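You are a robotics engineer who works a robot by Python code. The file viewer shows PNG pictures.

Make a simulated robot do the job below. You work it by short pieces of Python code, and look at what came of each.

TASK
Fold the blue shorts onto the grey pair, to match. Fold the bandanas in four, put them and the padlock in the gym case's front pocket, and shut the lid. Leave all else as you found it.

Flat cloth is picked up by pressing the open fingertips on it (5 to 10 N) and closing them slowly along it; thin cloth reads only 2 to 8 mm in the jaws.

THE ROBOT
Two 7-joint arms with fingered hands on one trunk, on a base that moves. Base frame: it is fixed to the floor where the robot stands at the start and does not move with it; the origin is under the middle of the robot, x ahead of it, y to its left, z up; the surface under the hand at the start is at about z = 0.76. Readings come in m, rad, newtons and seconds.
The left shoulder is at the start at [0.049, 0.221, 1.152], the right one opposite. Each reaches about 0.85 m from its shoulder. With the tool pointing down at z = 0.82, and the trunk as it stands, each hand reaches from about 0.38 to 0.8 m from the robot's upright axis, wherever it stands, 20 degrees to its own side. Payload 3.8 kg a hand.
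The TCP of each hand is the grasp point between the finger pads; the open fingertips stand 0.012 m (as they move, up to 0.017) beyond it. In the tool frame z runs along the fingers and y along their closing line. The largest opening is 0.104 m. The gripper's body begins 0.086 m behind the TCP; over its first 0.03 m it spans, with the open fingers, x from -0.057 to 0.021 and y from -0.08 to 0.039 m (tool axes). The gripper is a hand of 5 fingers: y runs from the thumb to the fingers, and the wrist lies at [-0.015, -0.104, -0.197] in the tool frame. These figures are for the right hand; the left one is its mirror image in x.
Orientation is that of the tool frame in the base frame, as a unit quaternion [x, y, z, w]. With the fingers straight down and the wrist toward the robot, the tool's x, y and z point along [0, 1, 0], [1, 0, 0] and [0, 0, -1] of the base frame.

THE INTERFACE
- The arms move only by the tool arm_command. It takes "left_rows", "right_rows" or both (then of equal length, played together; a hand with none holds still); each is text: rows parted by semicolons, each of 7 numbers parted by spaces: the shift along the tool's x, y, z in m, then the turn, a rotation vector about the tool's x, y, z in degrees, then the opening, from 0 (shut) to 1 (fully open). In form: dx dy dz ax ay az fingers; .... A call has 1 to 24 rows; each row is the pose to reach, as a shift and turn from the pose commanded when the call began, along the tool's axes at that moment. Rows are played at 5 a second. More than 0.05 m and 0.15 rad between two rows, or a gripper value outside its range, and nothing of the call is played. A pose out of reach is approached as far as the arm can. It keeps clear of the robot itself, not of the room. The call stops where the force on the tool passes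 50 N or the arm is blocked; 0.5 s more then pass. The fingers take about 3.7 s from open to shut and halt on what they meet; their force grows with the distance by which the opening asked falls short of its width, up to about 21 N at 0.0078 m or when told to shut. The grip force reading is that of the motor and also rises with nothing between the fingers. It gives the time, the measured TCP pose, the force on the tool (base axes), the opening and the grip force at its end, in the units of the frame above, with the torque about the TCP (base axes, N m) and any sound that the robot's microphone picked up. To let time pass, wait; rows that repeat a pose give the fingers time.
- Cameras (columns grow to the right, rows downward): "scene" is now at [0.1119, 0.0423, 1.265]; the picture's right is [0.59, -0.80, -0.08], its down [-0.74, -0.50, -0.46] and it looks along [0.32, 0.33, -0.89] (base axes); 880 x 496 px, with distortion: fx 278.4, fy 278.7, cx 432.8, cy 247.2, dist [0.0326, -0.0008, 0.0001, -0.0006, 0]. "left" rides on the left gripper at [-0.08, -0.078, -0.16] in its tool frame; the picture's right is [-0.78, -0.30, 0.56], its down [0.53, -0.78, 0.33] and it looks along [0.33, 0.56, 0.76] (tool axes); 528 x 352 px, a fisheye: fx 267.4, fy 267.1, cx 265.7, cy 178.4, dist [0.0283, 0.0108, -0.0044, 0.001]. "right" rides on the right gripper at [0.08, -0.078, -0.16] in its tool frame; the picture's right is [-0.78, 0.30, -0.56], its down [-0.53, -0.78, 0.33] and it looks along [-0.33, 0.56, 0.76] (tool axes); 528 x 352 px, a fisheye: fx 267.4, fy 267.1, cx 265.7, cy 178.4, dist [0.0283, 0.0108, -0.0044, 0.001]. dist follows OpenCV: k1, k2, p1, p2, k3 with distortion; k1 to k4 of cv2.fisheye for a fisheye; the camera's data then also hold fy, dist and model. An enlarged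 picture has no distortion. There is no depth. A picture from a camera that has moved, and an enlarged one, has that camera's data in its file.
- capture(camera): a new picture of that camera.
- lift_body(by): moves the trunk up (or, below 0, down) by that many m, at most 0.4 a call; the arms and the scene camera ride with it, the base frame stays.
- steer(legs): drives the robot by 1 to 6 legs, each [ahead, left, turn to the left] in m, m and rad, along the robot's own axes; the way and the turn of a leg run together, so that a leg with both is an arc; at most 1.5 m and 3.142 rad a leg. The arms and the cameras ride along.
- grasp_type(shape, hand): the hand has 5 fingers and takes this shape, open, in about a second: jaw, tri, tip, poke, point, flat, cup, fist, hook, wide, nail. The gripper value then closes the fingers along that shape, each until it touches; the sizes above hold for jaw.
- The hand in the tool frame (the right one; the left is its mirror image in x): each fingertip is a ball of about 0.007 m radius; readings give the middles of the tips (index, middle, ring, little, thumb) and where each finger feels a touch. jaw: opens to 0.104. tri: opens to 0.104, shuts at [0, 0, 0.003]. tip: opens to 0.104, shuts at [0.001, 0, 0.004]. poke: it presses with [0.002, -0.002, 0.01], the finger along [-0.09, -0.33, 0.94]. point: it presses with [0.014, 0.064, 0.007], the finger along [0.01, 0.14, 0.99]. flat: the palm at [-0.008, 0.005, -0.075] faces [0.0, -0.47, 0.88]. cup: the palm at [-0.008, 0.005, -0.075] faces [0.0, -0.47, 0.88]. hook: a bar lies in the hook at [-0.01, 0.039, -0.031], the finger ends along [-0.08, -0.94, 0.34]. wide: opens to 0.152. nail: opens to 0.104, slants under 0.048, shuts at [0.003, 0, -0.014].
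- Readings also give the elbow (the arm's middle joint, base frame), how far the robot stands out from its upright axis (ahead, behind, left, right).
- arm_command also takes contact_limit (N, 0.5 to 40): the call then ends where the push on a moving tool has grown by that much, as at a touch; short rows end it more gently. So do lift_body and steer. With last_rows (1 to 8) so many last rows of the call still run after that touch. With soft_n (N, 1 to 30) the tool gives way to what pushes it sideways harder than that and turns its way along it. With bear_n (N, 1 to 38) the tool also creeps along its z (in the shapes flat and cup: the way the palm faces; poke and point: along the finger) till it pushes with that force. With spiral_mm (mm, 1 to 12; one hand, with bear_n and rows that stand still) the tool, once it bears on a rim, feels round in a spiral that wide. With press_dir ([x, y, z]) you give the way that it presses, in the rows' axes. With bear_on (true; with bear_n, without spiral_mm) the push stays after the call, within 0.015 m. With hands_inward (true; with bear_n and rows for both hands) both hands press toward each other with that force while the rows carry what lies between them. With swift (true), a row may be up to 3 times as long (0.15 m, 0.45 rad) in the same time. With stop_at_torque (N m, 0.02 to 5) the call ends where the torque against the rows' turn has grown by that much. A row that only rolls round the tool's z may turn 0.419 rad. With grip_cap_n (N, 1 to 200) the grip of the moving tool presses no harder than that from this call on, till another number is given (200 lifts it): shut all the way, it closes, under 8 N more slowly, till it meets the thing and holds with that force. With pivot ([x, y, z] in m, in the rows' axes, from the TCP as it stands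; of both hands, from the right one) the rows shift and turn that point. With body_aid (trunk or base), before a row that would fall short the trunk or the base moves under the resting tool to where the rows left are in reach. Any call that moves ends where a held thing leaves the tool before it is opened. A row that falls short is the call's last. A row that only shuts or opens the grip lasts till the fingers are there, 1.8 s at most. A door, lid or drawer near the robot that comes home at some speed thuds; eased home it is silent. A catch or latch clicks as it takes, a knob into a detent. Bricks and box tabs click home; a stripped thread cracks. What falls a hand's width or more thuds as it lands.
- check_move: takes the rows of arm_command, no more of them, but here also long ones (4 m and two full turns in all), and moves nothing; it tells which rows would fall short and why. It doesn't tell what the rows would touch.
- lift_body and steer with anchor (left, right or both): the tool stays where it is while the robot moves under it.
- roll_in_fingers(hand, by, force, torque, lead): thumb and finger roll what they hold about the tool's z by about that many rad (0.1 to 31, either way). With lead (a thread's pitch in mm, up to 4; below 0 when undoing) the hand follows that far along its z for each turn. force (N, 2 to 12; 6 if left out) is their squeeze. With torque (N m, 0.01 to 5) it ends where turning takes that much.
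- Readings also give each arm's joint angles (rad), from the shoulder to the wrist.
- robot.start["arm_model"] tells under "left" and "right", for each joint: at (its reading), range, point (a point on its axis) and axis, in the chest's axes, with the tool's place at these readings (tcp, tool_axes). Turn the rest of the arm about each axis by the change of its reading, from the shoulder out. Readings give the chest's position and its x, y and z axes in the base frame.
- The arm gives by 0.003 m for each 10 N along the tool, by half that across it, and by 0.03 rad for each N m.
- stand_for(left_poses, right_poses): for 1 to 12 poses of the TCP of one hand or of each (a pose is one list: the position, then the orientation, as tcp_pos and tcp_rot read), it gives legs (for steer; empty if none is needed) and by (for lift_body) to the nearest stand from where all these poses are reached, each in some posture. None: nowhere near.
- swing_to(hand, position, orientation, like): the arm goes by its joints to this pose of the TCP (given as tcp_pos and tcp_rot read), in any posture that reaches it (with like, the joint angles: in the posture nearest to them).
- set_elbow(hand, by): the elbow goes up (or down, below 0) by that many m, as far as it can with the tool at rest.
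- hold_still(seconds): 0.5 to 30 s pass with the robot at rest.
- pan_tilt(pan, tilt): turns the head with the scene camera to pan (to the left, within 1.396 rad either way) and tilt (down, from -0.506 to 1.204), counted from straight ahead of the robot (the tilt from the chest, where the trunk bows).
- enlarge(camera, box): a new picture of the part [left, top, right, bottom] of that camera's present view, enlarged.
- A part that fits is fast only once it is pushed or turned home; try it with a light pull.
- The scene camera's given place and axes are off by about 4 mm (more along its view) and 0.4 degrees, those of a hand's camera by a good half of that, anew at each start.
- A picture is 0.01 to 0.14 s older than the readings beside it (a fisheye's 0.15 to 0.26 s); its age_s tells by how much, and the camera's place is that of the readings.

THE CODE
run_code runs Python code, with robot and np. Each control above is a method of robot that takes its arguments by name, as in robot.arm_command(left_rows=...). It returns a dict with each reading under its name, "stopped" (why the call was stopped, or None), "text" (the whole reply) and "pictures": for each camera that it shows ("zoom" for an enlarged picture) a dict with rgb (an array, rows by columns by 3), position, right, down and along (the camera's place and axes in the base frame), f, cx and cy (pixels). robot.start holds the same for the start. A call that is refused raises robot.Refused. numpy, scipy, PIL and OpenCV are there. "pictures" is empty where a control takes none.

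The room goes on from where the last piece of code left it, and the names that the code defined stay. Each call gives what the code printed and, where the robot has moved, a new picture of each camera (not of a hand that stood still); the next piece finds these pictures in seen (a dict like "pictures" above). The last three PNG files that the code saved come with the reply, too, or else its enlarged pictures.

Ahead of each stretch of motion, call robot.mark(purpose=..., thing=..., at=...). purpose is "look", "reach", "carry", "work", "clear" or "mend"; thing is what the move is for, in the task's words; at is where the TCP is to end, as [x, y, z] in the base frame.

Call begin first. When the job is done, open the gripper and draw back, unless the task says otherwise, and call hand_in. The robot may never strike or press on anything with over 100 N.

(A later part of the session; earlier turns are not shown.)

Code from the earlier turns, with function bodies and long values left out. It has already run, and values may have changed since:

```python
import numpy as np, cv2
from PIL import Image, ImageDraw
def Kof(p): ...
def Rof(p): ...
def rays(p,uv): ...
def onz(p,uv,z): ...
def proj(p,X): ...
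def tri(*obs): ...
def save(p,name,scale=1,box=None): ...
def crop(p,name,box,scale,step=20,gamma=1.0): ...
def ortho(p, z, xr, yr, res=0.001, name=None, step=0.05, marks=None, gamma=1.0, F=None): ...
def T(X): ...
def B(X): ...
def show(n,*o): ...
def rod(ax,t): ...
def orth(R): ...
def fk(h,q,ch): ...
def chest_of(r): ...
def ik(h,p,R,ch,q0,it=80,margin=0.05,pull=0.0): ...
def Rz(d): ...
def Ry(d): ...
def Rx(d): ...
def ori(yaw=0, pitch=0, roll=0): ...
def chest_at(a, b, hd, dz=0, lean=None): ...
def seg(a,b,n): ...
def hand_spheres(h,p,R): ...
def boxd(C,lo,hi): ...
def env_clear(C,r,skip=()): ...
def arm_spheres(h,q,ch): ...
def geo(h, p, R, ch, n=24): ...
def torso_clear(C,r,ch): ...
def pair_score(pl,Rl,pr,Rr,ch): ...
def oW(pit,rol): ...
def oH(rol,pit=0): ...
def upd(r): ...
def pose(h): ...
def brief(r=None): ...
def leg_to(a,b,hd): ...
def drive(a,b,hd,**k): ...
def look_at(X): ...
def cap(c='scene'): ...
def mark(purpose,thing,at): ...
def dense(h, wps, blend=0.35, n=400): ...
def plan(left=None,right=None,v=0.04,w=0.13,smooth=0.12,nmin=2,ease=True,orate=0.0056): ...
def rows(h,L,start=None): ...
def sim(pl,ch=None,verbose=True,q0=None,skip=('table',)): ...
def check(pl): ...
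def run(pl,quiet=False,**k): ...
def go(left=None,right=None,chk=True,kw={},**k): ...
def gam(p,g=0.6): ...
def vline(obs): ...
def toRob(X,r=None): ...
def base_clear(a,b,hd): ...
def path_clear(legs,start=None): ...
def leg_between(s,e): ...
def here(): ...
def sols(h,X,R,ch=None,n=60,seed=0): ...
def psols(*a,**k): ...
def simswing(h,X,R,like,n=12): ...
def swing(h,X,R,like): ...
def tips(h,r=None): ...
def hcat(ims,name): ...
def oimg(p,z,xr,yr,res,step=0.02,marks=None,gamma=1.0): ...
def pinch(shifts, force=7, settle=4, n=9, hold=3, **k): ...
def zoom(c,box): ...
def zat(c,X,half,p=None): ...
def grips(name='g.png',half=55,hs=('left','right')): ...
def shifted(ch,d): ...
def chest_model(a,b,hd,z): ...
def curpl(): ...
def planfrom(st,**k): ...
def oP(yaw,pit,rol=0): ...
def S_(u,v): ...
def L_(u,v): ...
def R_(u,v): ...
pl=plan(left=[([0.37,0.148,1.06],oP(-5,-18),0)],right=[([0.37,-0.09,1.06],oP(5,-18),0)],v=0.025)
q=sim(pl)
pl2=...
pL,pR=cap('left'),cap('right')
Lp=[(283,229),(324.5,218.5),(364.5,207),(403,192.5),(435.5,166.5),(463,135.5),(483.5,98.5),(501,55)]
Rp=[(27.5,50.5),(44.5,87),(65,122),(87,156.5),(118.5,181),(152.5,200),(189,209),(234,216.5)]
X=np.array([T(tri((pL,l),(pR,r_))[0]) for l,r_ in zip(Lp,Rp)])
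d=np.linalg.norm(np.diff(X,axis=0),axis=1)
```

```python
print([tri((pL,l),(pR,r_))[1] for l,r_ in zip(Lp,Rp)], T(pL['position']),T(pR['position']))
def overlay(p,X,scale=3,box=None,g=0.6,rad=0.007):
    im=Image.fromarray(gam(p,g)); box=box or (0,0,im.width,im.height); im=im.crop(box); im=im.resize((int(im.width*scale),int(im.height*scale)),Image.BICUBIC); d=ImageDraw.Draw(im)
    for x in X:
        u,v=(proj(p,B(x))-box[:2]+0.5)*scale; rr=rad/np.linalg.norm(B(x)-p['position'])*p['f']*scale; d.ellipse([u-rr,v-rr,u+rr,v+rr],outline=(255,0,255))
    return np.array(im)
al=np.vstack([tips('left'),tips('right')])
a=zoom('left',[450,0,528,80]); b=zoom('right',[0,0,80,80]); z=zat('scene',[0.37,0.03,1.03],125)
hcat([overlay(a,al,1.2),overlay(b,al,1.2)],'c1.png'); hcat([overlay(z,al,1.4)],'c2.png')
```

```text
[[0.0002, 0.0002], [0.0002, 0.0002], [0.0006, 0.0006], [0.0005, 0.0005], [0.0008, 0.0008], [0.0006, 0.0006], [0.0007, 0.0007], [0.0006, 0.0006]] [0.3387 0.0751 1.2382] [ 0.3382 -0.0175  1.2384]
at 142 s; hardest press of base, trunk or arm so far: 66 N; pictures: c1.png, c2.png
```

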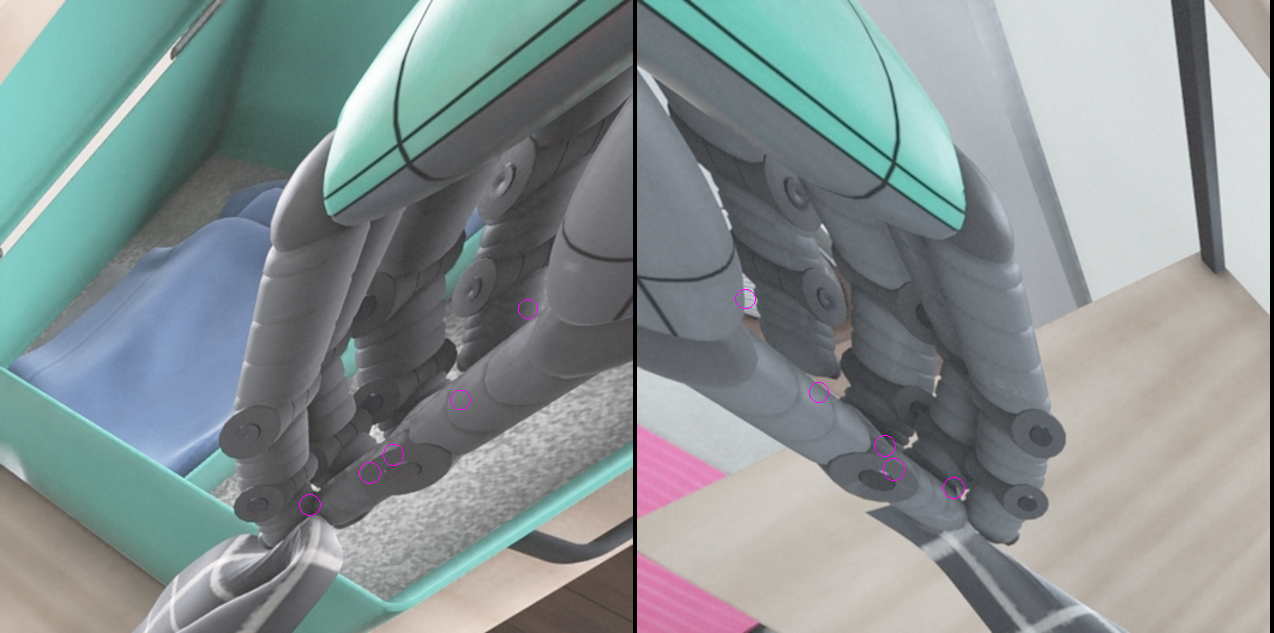

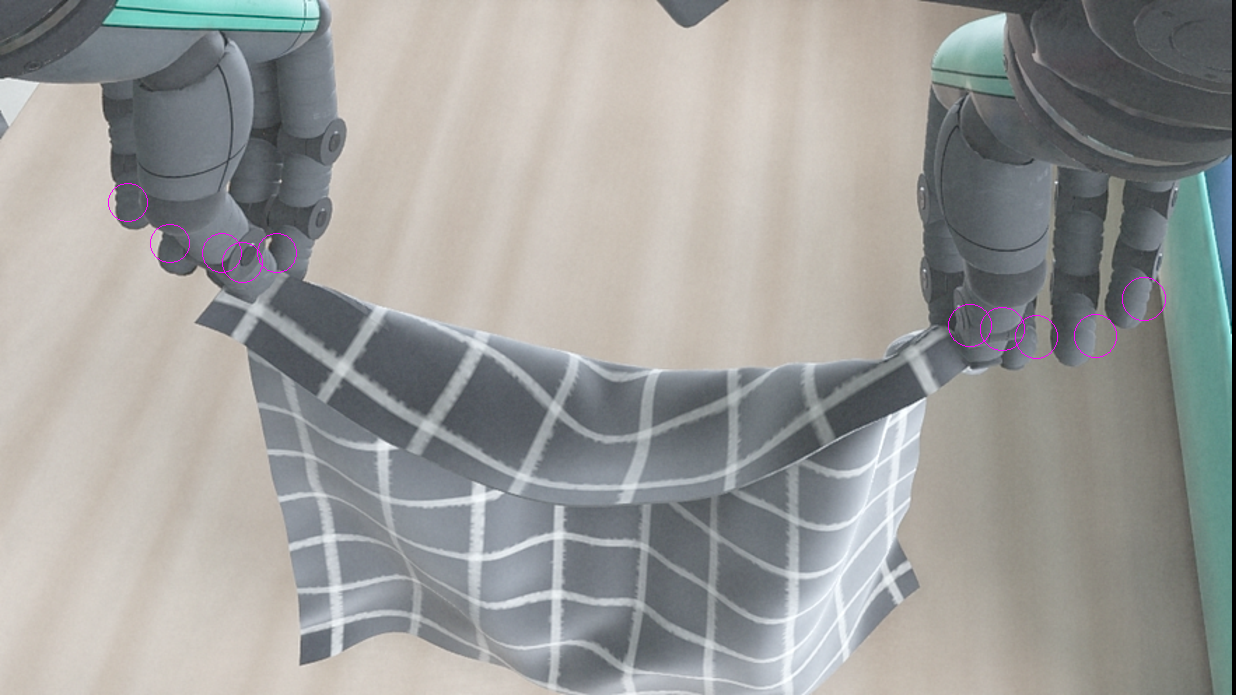

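```python
pl=plan(left=[([0.375,0.160,1.02],oP(-5,-18),0),([0.55,0.161,0.865],oP(-5,-12),0),([0.66,0.161,0.80],oP(-5,3),0)],right=[([0.375,-0.094,1.02],oP(5,-18),0),([0.55,-0.095,0.865],oP(5,-12),0),([0.66,-0.095,0.80],oP(5,3),0)],v=[0.015,0.03,0.03]); sim(pl)
if check(pl):
    mark('work','spread the black bandana on the table',[0.66,-0.095,0.80]); r=run(pl)
    z=zat('scene',[0.54,0.03,0.77],110); save(gam(z,0.6),'c2.png',1.2)
    hcat([oimg(z,0.765,(0.33,0.75),(-0.18,0.24),0.0006,step=0.05,gamma=0.6)],'c1.png')
```

```text
18 rows {'left env': (0.052, 'shelf', 14.0), 'left err': (-0.0001, 1.0), 'left torso': (0.105, 17.0), 'right env': (0.052, 'shelf', 14.0), 'right err': (-0.0001, 1.0), 'right torso': (0.055, 17.0), 'arms': (0.033, 0.0)} {'left': array([ 0.8 ,  0.47, -1.  ,  0.94,  0.61, -0.61,  0.47]), 'right': array([ 0.99,  0.09, -1.39,  0.71,  0.48, -0.66,  0.94])}
check: every row is in reach
t 146.0 stopped: None
  left T [0.6593 0.1591 0.7997] z [ 0.05  0.   -1.  ] y [ 0.99 -0.09  0.05] F [-0.2  0.5  0.4] open 0.0055 grip 21.2 elbow [0.25 0.27 1.1 ] q [ 0.79  0.47 -1.    0.94  0.61 -0.62  0.46]
  right T [ 0.6599 -0.095   0.7996] z [ 0.05 -0.   -1.  ] y [0.99 0.09 0.05] F [ 0.5 -0.2  0.1] open 0.0023 grip 20.6 elbow [ 0.29 -0.28  1.13] q [ 0.99  0.1  -1.39  0.71  0.49 -0.66  0.92]
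  robot T [ 0.034 -0.063] hd -0.4 chest z 1.2903 lean 1.5
  > left joints allow a turn about the tool's z of: [0.175, -1.222]
  > right joints allow a turn about the tool's z of: [0.524, -0.349]
  > hardest press of base, trunk or arm so far: 66 N
  > stops so far: 2
at 146 s; hardest press of base, trunk or arm so far: 66 N; pictures: scene, right, left, c2.png, c1.png
```

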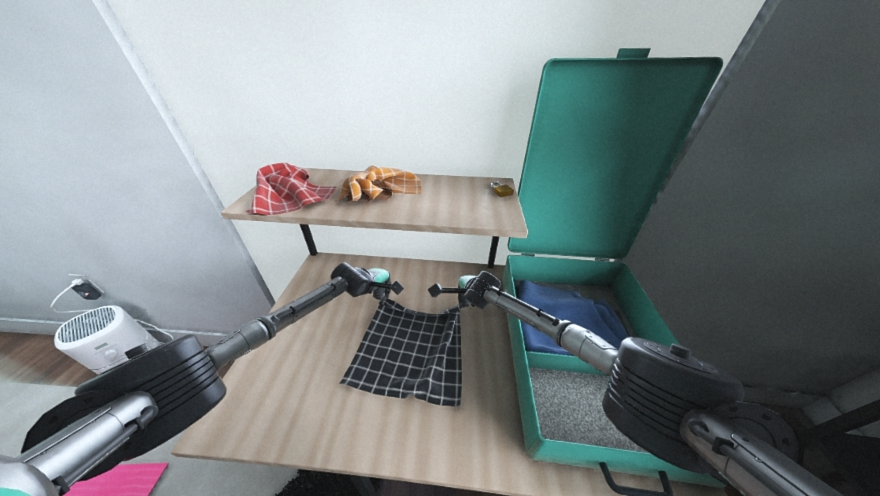

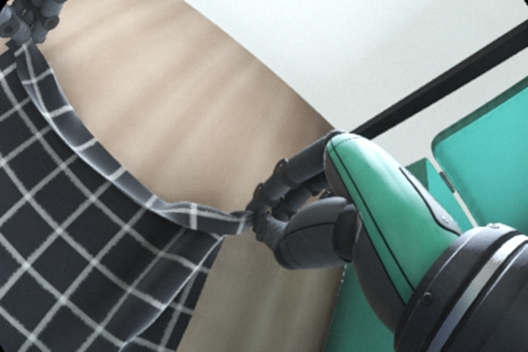

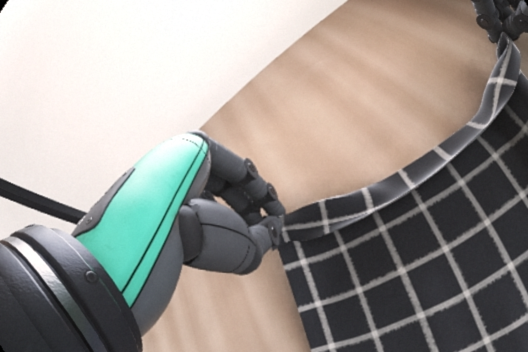

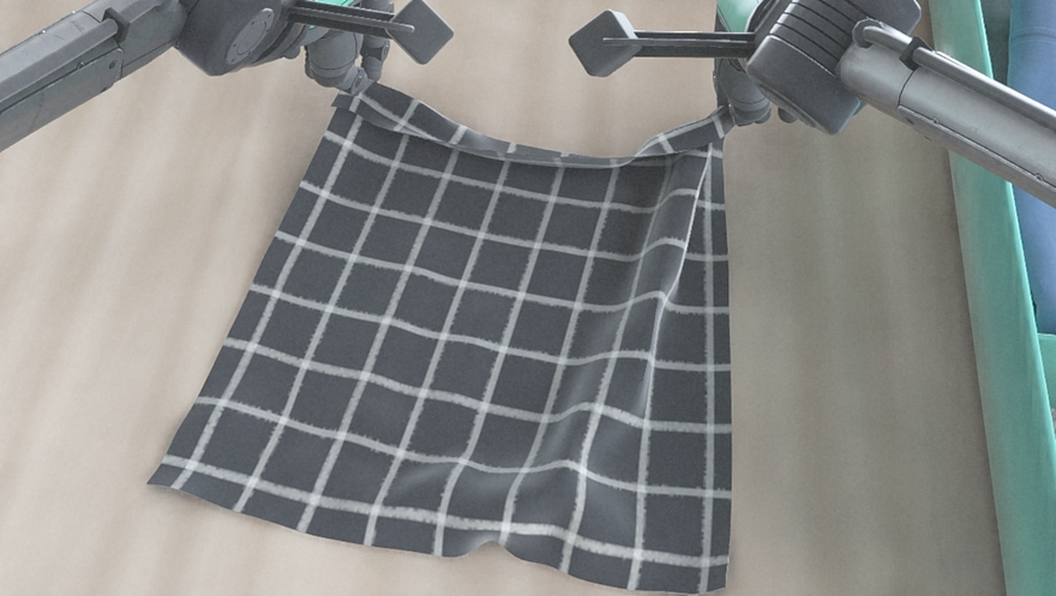

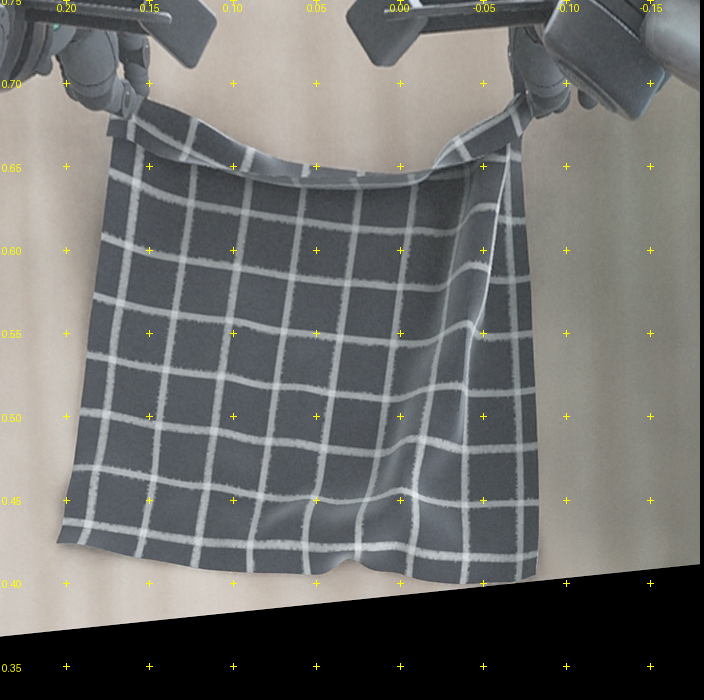

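```python
pl=plan(left=[([0.655,0.166,0.815],oP(-5,5),0),([0.575,0.178,0.885],oP(-6,12),0),([0.475,0.192,0.815],oP(-8,22),0)],right=[([0.65,-0.102,0.815],oP(5,5),0),([0.56,-0.091,0.885],oP(3,12),0),([0.45,-0.077,0.815],oP(1,22),0)],v=[0.012,0.025,0.025]); sim(pl)
def views(X,z0,xr,yr,res=0.0006,cams=('scene','left','right'),half=110,name='c1.png',marks=None):
    ims=[]
    for c in cams:
        p=zat('scene',X,half) if c=='scene' else cap(c)
        ims.append(oimg(p,z0,xr,yr,res,step=0.05 if res>0.00045 else 0.02,gamma=0.6,marks=marks)); V[c]=p
    hcat(ims,name)
V={}
if check(pl):
    mark('work','fold the black bandana in half',[0.45,-0.077,0.815]); r=run(pl)
    views([0.5,0.05,0.77],0.765,(0.35,0.65),(-0.15,0.26),0.0007,half=130,marks=np.vstack([tips('left')[[0,4]],tips('right')[[0,4]]]))
    save(gam(V['scene'],0.6),'c2.png',1.2)
```

```text
14 rows {'left env': (0.055, 'shelf', 0.0), 'left err': (-0.0001, 1.0), 'left torso': (0.105, 0.0), 'right env': (0.049, 'caseL', 2.0), 'right err': (-0.0001, 3.0), 'right torso': (0.056, 0.0), 'arms': (0.05, 0.0)} {'left': array([-0.05,  0.94, -0.65,  1.85, -0.43, -0.52,  1.31]), 'right': array([ 0.63,  0.5 , -1.56,  1.75, -0.45, -1.26,  1.69])}
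check: every row is in reach
t 149.8 stopped: None
  left T [0.4746 0.1916 0.8143] z [ 0.37 -0.   -0.93] y [ 0.92 -0.13  0.37] F [0.1 0.6 0.6] open 0.0055 grip 21.2 elbow [0.06 0.39 1.1 ] q [-0.04  0.95 -0.67  1.85 -0.44 -0.53  1.34]
  right T [ 0.45   -0.0762  0.8142] z [ 0.38  0.01 -0.93] y [0.93 0.02 0.38] F [ 0.8 -0.6  1.2] open 0.0023 grip 21.5 elbow [ 0.2  -0.4   1.07] q [ 0.62  0.5  -1.56  1.75 -0.46 -1.25  1.69]
  robot T [ 0.034 -0.063] hd -0.4 chest z 1.2902 lean 1.5
  > left joints allow a turn about the tool's z of: [5.236, -3.316]
  > right joints allow a turn about the tool's z of: [1.92, -1.92]
  > hardest press of base, trunk or arm so far: 66 N
  > stops so far: 2
at 150 s; hardest press of base, trunk or arm so far: 66 N; pictures: scene, right, left, c1.png, c2.png
```

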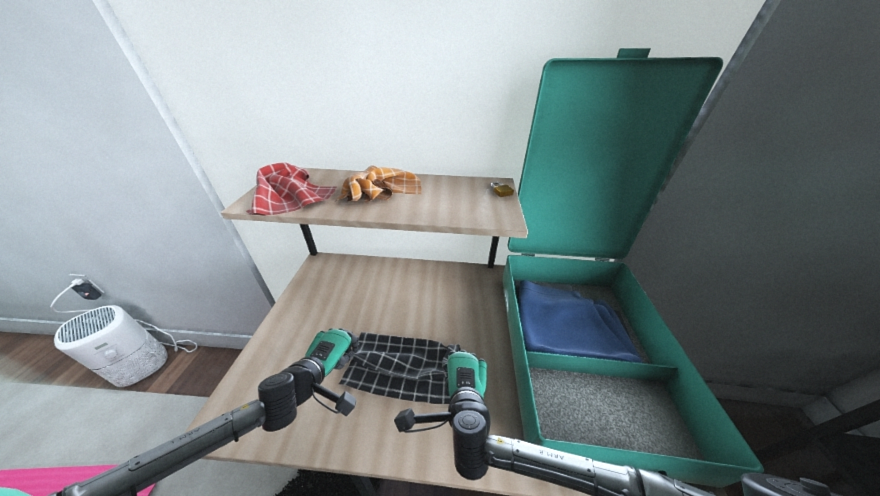

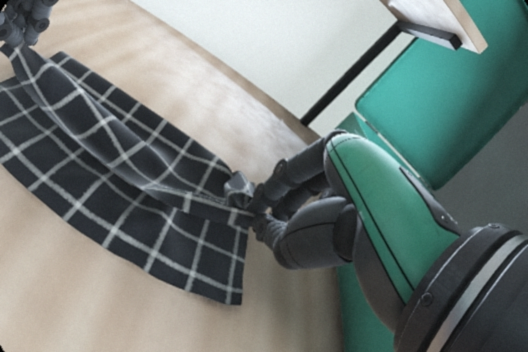

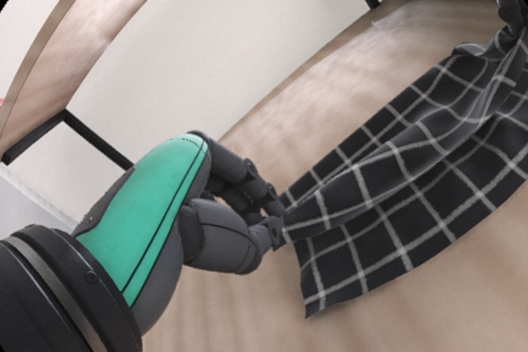

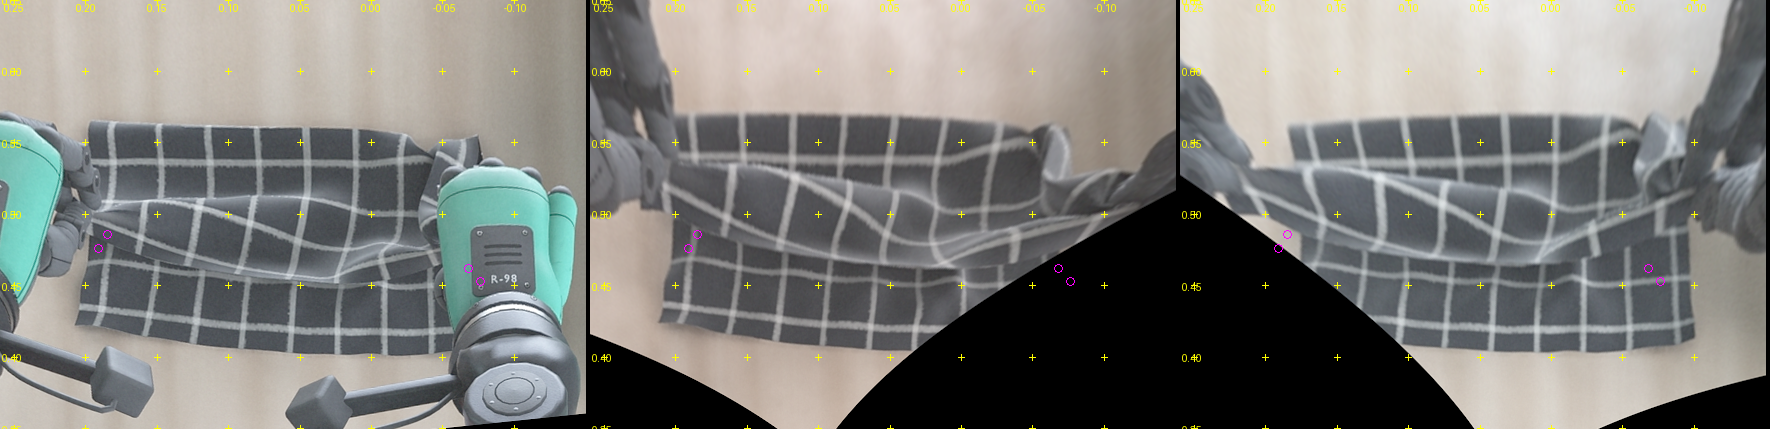

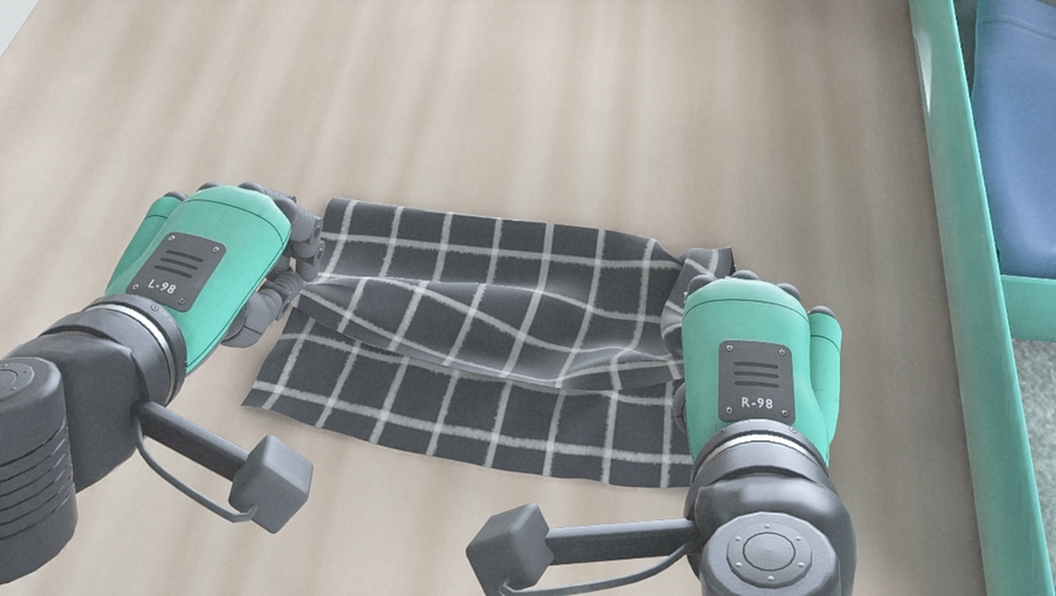

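```python
pl=plan(left=[([0.458,0.196,0.805],oP(-8,24),0),([0.44,0.198,0.785],oP(-8,26),0)],right=[([0.437,-0.088,0.805],oP(1,24),0),([0.422,-0.09,0.785],oP(1,26),0)],v=0.008); sim(pl)
if check(pl):
    mark('work','fold the black bandana in half',[0.422,-0.09,0.785]); r=run(pl,contact_limit=4)
    views([0.5,0.05,0.77],0.765,(0.35,0.65),(-0.15,0.26),0.0007,half=130,marks=np.vstack([tips('left')[[0,4]],tips('right')[[0,4]]]))
    save(gam(V['scene'],0.6),'c2.png',1.2)
```

```text
9 rows {'left env': (0.214, 'shelf', 0.0), 'left err': (-0.0002, 7.0), 'left torso': (0.15, 8.0), 'right env': (0.058, 'caseL', 6.0), 'right err': (-0.0002, 2.0), 'right torso': (0.061, 8.0), 'arms': (0.063, 0.0)} {'left': array([-0.26,  0.84, -0.52,  1.8 , -0.85, -0.43,  1.57]), 'right': array([ 0.54,  0.52, -1.62,  1.7 , -0.64, -1.27,  1.82])}
check: every row is in reach
t 152.6 stopped: None
  left T [0.44   0.198  0.7855] z [ 0.44  0.   -0.9 ] y [ 0.89 -0.14  0.44] F [-0.1 -2.4  1.1] open 0.0055 grip 20.6 elbow [0.01 0.37 1.08] q [-0.28  0.83 -0.5   1.8  -0.86 -0.42  1.56]
  right T [ 0.4221 -0.09    0.7854] z [ 0.44 -0.   -0.9 ] y [0.9  0.02 0.44] F [1.4 2.7 0.9] open 0.0023 grip 21.0 elbow [ 0.18 -0.4   1.06] q [ 0.55  0.52 -1.63  1.7  -0.64 -1.27  1.82]
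  robot T [ 0.034 -0.063] hd -0.4 chest z 1.2906 lean 1.5
  > left joints allow a turn about the tool's z of: [5.061, -1.92]
  > right joints allow a turn about the tool's z of: [2.269, -1.92]
  > hardest press of base, trunk or arm so far: 66 N
  > stops so far: 2
at 153 s; hardest press of base, trunk or arm so far: 66 N; pictures: scene, right, left, c1.png, c2.png
```

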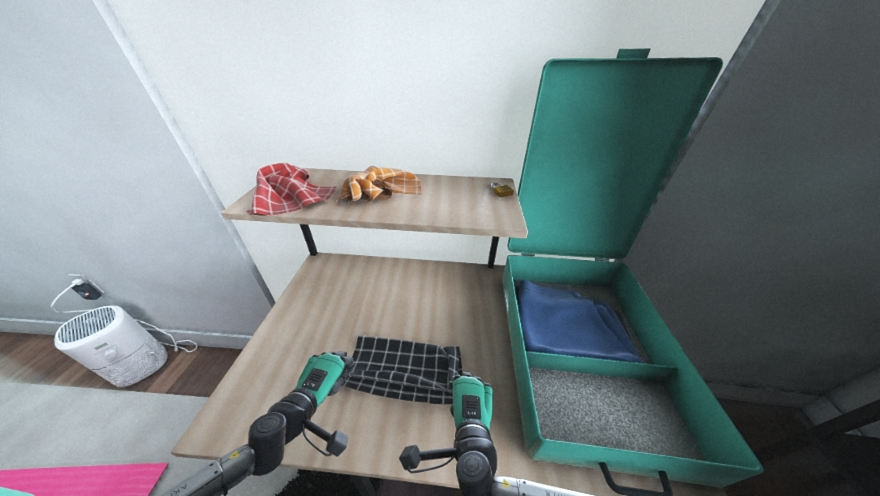

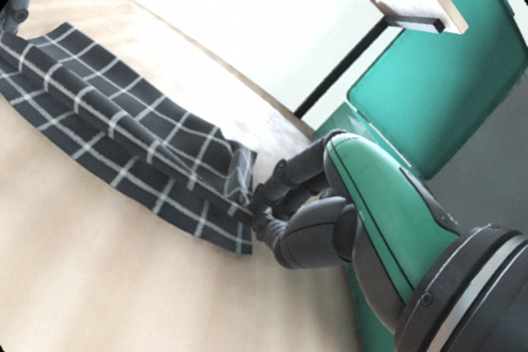

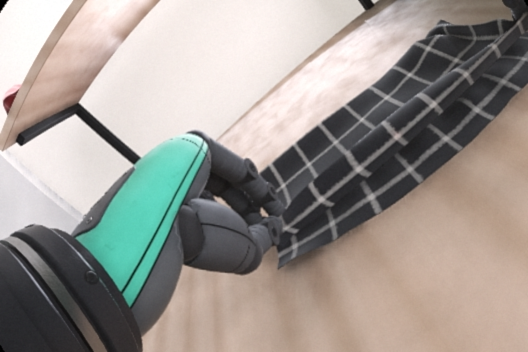

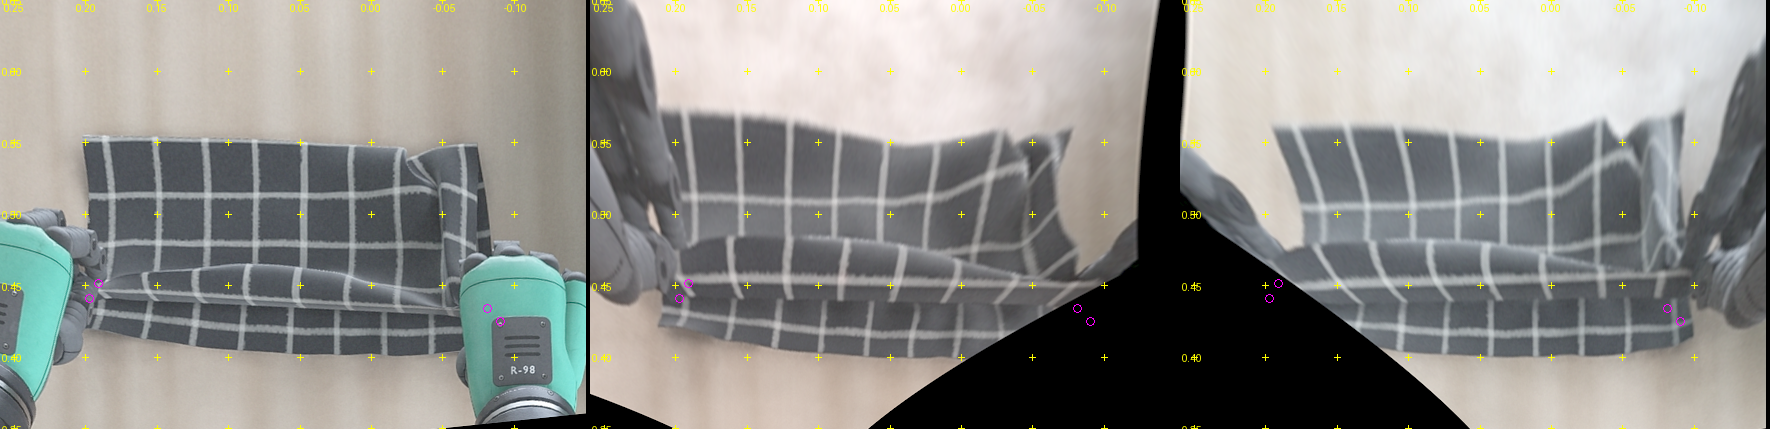

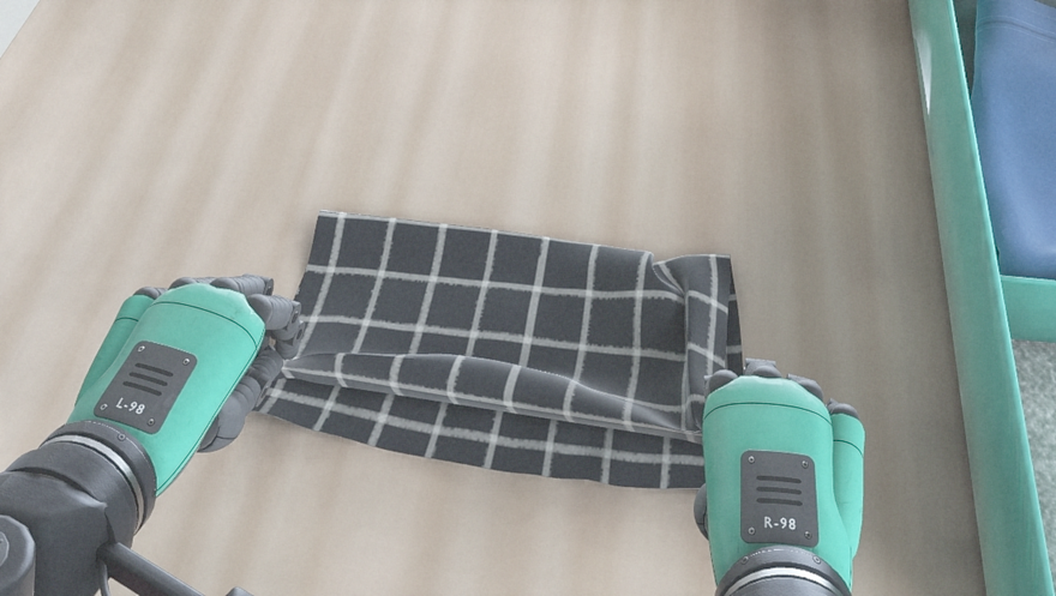

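```python
pl=plan(left=[([0.428,0.197,0.787],oP(-8,26),0.03),([0.422,0.205,0.815],oP(-8,22),0.04),([0.44,0.24,0.89],oP(-12,12),0.045)],right=[([0.41,-0.089,0.787],oP(1,26),0.03),([0.404,-0.095,0.815],oP(1,22),0.04),([0.44,-0.09,0.89],oP(25,12),0.05)],v=[0.01,0.02,0.03]); sim(pl)
if check(pl):
    mark('clear','black bandana',[0.44,-0.09,0.89]); r=run(pl)
    views([0.5,0.05,0.77],0.765,(0.35,0.65),(-0.15,0.26),0.0007,half=110)
    save(gam(V['scene'],0.6),'c2.png',1.2)
```

```text
13 rows {'left env': (0.18, 'shelf', 12.0), 'left err': (-0.0001, 5.0), 'left torso': (0.14, 5.0), 'right env': (0.055, 'caseL', 7.0), 'right err': (-0.0001, 12.0), 'right torso': (0.053, 5.0), 'arms': (0.08, 4.0)} {'left': array([-0.03,  1.41, -0.63,  2.11,  0.1 , -0.52,  1.19]), 'right': array([ 0.88,  0.75, -1.56,  2.06,  0.06, -1.06,  1.19])}
check: every row is in reach
t 155.7 stopped: None
  left T [0.4397 0.2408 0.8895] z [ 0.21 -0.   -0.98] y [ 0.96 -0.21  0.2 ] F [0.1 0.7 0.1] open 0.0435 grip 0.1 elbow [0.07 0.45 1.22] q [-0.02  1.41 -0.64  2.11  0.1  -0.52  1.2 ]
  right T [ 0.4396 -0.0906  0.8903] z [ 0.21 -0.01 -0.98] y [0.89 0.42 0.19] F [ 0.9 -0.2  0.6] open 0.0467 grip 0.0 elbow [ 0.23 -0.46  1.14] q [ 0.89  0.75 -1.57  2.06  0.06 -1.06  1.2 ]
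  robot T [ 0.034 -0.063] hd -0.4 chest z 1.2903 lean 1.5
  > left joints allow a turn about the tool's z of: [0.175, -1.92]
  > right joints allow a turn about the tool's z of: [1.396, -1.047]
  > hardest press of base, trunk or arm so far: 66 N
  > stops so far: 2
at 156 s; hardest press of base, trunk or arm so far: 66 N; pictures: scene, right, left, c1.png, c2.png
```

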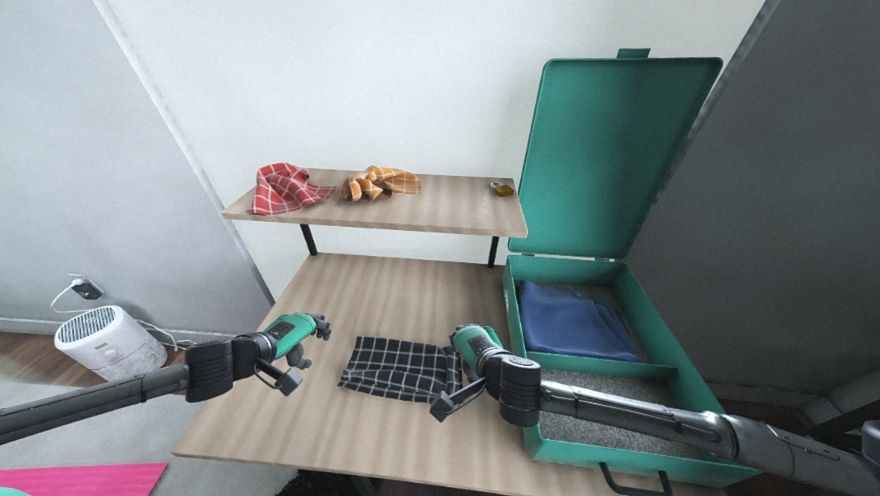

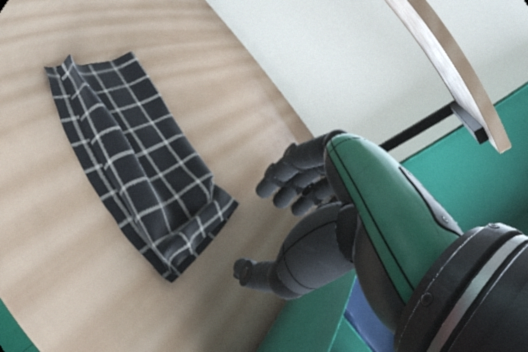

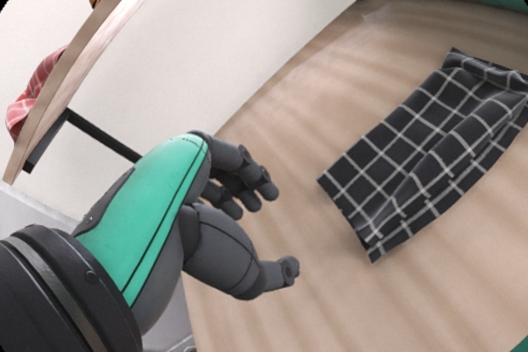

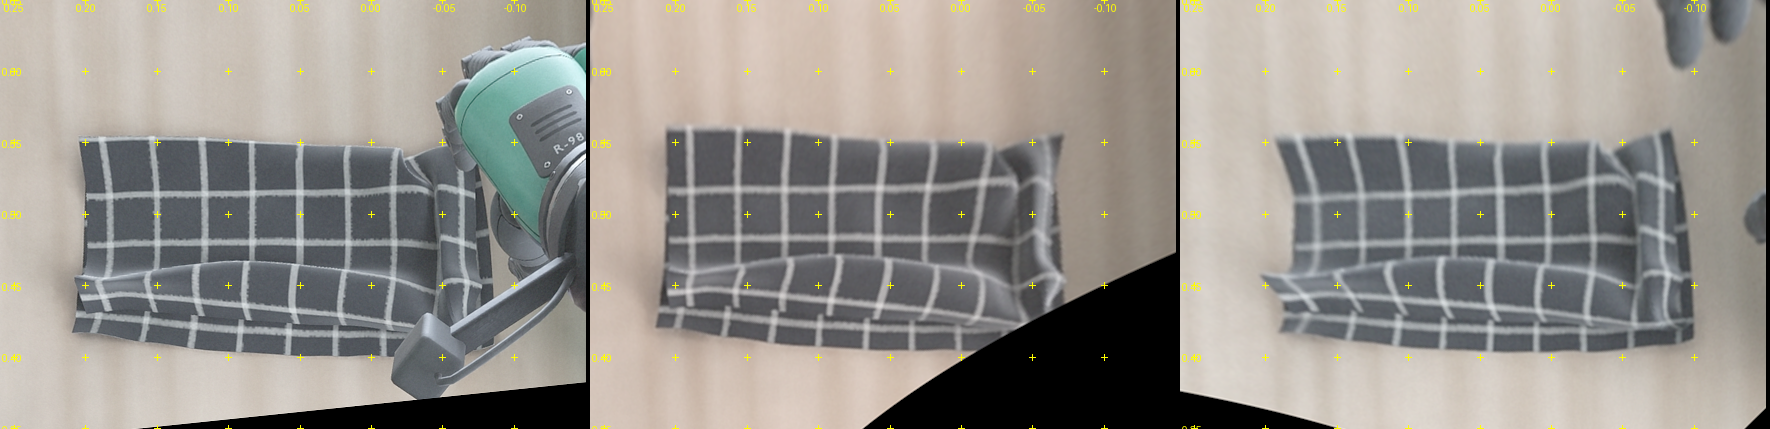

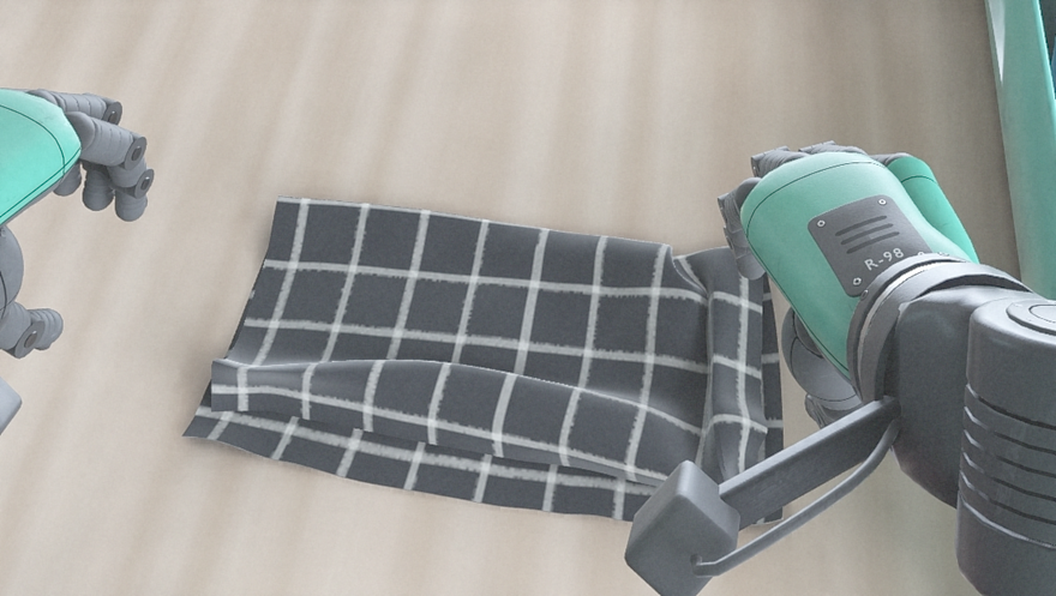

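```python
pl=plan(right=[([0.51,0.055,0.80],oP(88,0),0.104),([0.51,0.055,0.785],oP(88,0),0.104)],v=[0.04,0.015]); sim(pl)
if check(pl):
    mark('reach','black bandana',[0.51,0.055,0.778]); r=run(pl,quiet=True)
    r=run(plan(right=[([0.51,0.055,0.768],None,0.104)],v=0.003,ease=False),contact_limit=1.5)
    print(tips('right'))
```

```text
13 rows {'right env': (0.076, 'shelf', 10.0), 'right err': (-0.0002, 10.0), 'right torso': (0.036, 12.0), 'arms': (0.148, 10.0)} {'right': array([ 1.07, -0.07, -1.72,  0.62,  2.02, -0.71, -1.2 ])}
check: every row is in reach
t 160.8 stopped: stopped in row 6 (right hand): the force on the tool changed by as much as was asked; the commanded pose now lies on the row's line, as far along as the tool got
  left T [0.4398 0.2406 0.8893] z [ 0.21 -0.   -0.98] y [ 0.96 -0.21  0.2 ] F [-0.2  0.5  0. ] open 0.0435 grip 0.1 elbow [0.07 0.45 1.22] q [-0.02  1.41 -0.64  2.11  0.1  -0.52  1.2 ]
  right T [0.5109 0.0547 0.7715] z [-0.    0.01 -1.  ] y [0.03 1.   0.01] F [-0.  -0.1  0.8] open 0.1021 grip 0.1 elbow [ 0.29 -0.22  1.13] q [ 1.01 -0.12 -1.62  0.49  1.98 -0.75 -1.3 ]
  robot T [ 0.034 -0.063] hd -0.4 chest z 1.2897 lean 1.5
  > right joints allow a turn about the tool's z of: [0.175, 0.0]
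  > hardest press of base, trunk or arm so far: 66 N
  > stops so far: 2
  > stopped in row 6 (right hand): the force on the tool changed by as much as was asked; the commanded pose now lies on the row's line, as far along as the tool got
[[ 0.5054  0.1128  0.7687]
 [ 0.5242  0.1136  0.7676]
 [ 0.541   0.114   0.7713]
 [ 0.5562  0.1074  0.7879]
 [ 0.5093 -0.0047  0.7689]]
at 161 s; hardest press of base, trunk or arm so far: 66 N; pictures: scene, right
```

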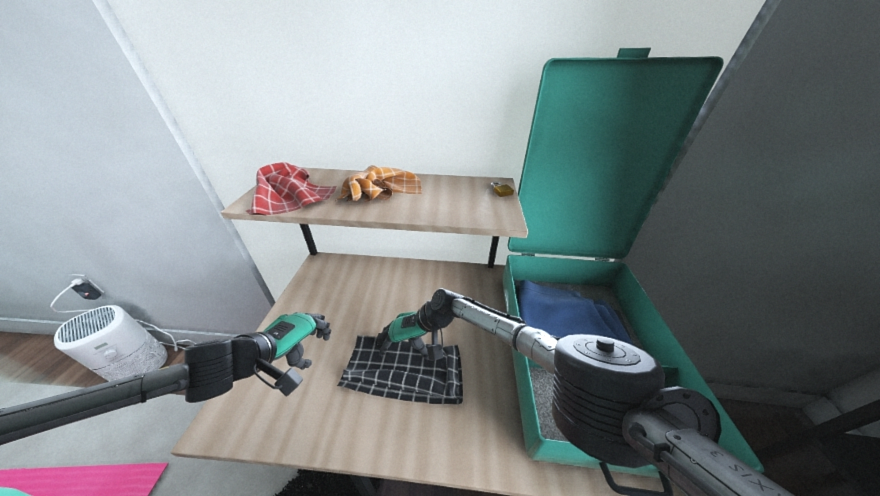

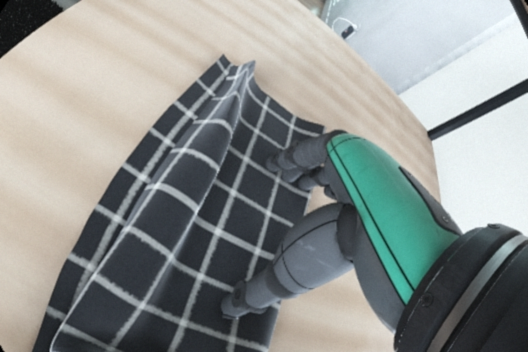

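```python
pl=plan(right=[([0.50,0.055,0.7742],oP(88,0),0.104),([0.42,0.055,0.7742],oP(88,0),0.104),([0.412,0.055,0.785],oP(88,0),0.104),([0.46,0.058,0.825],oP(88,0),0.07)],v=[0.008,0.014,0.014,0.025]); sim(pl)
if check(pl):
    mark('work','smooth the black bandana',[0.42,0.055,0.774]); r=run(pl)
    views([0.5,0.05,0.77],0.763,(0.35,0.65),(-0.15,0.26),0.0007,half=110)
    save(gam(zat('left',[0.48,0.06,0.77],125),0.6),'c2.png',1.5)
```

```text
17 rows {'right env': (0.089, 'shelf', 0.0), 'right err': (-0.0002, 9.0), 'right torso': (0.026, 0.0), 'arms': (0.122, 15.0)} {'right': array([ 1.2 ,  0.16, -1.84,  1.16,  1.78, -0.58, -0.74])}
check: every row is in reach
t 164.7 stopped: None
  left T [0.4399 0.2406 0.8893] z [ 0.21 -0.   -0.98] y [ 0.96 -0.21  0.2 ] F [ 0.1  0.6 -0.1] open 0.0435 grip 0.2 elbow [0.07 0.45 1.22] q [-0.02  1.41 -0.64  2.11  0.1  -0.52  1.2 ]
  right T [0.4597 0.0585 0.8247] z [ 0. -0. -1.] y [ 0.04  1.   -0.  ] F [-0.2  0.   0.1] open 0.0681 grip 0.1 elbow [ 0.31 -0.3   1.16] q [ 1.15  0.17 -1.76  1.17  1.68 -0.62 -0.71]
  robot T [ 0.034 -0.063] hd -0.4 chest z 1.2894 lean 1.5
  > right joints allow a turn about the tool's z of: [0.0, -0.698]
  > hardest press of base, trunk or arm so far: 66 N
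  > stops so far: 2
at 165 s; hardest press of base, trunk or arm so far: 66 N; pictures: scene, right, c1.png, c2.png
```

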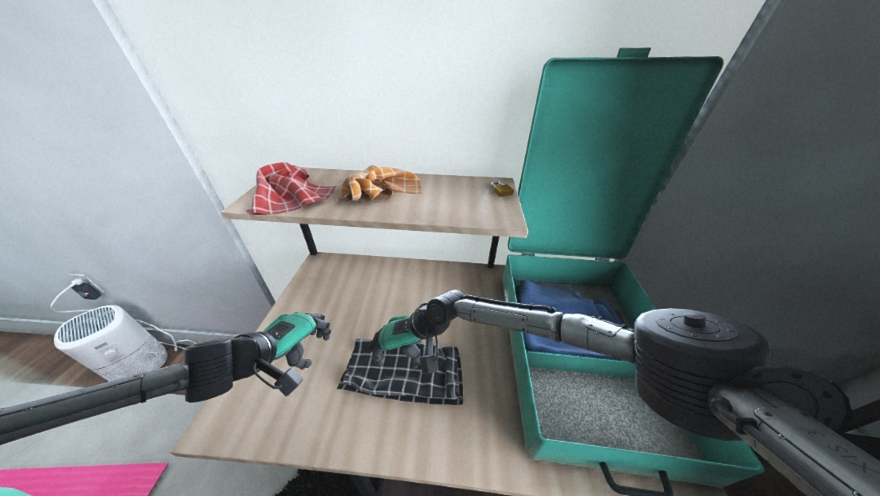

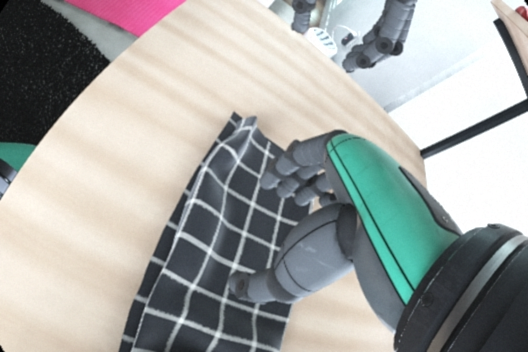

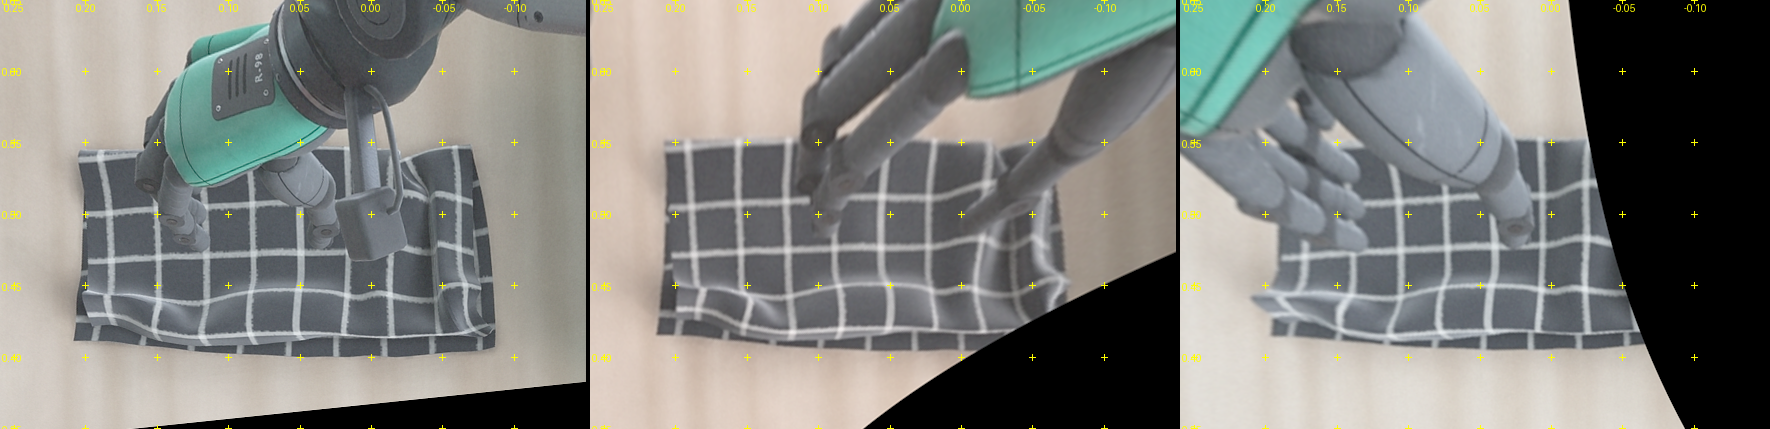

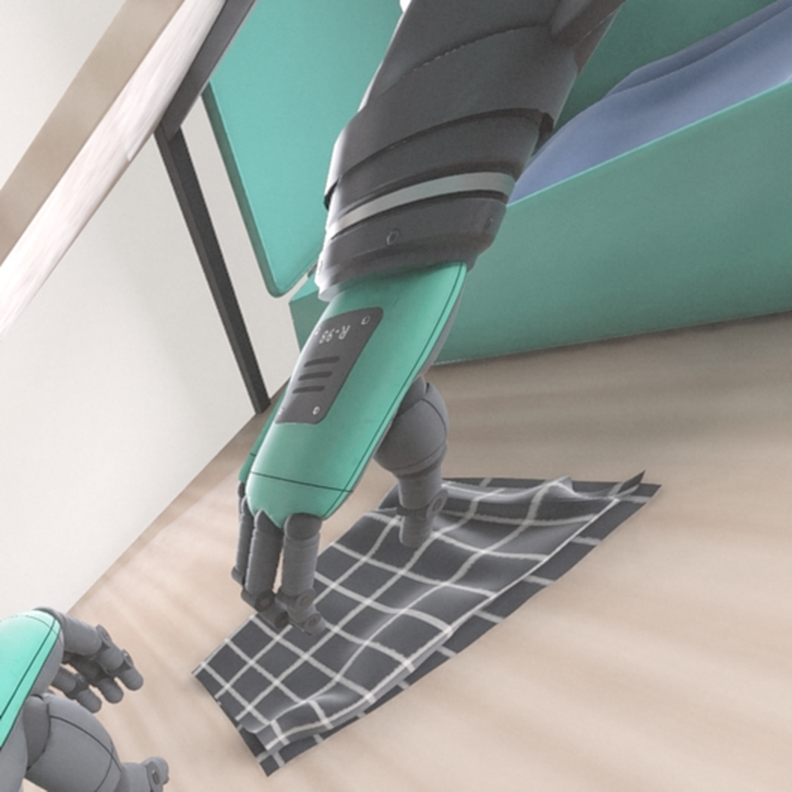

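```python
pl=plan(right=[([0.474,0.052,0.80],oP(90,0),0.06),([0.474,0.052,0.775],oP(90,0),0.06)],v=[0.02,0.012]); sim(pl)
if check(pl):
    mark('reach','black bandana, middle',[0.474,0.052,0.775]); r=run(pl,quiet=True)
    mark('work','pinch the black bandana',[0.474,0.052,0.772])
    r=pinch({'right':[0,0,0]},force=7,settle=4,n=11,hold=3)
    views([0.5,0.05,0.77],0.763,(0.35,0.65),(-0.15,0.26),0.0007,half=110)
    save(gam(zat('left',[0.48,0.06,0.77],110),0.6),'c2.png',1.5)
```

```text
6 rows {'right env': (0.1, 'shelf', 1.0), 'right err': (-0.0001, 0.0), 'right torso': (0.051, 5.0), 'arms': (0.124, 0.0)} {'right': array([ 1.02,  0.06, -1.67,  0.87,  1.8 , -0.67, -1.05])}
check: every row is in reach
t 172.6 stopped: None
  left T [0.4395 0.2405 0.8895] z [ 0.21 -0.   -0.98] y [ 0.96 -0.21  0.2 ] F [0.1 0.6 0.2] open 0.0435 grip 0.2 elbow [0.07 0.45 1.22] q [-0.02  1.41 -0.64  2.11  0.1  -0.52  1.2 ]
  right T [0.4744 0.0524 0.7712] z [ 0.  0. -1.] y [-0.  1.  0.] F [0.7 0.2 5.2] open 0.0108 grip 20.6 elbow [ 0.29 -0.27  1.12] q [ 1.    0.05 -1.64  0.85  1.78 -0.68 -1.07]
  robot T [ 0.034 -0.063] hd -0.4 chest z 1.2894 lean 1.5
  > right joints allow a turn about the tool's z of: [0.175, -0.349]
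  > hardest press of base, trunk or arm so far: 66 N
  > stops so far: 2
at 173 s; hardest press of base, trunk or arm so far: 66 N; pictures: scene, right, c1.png, c2.png
```

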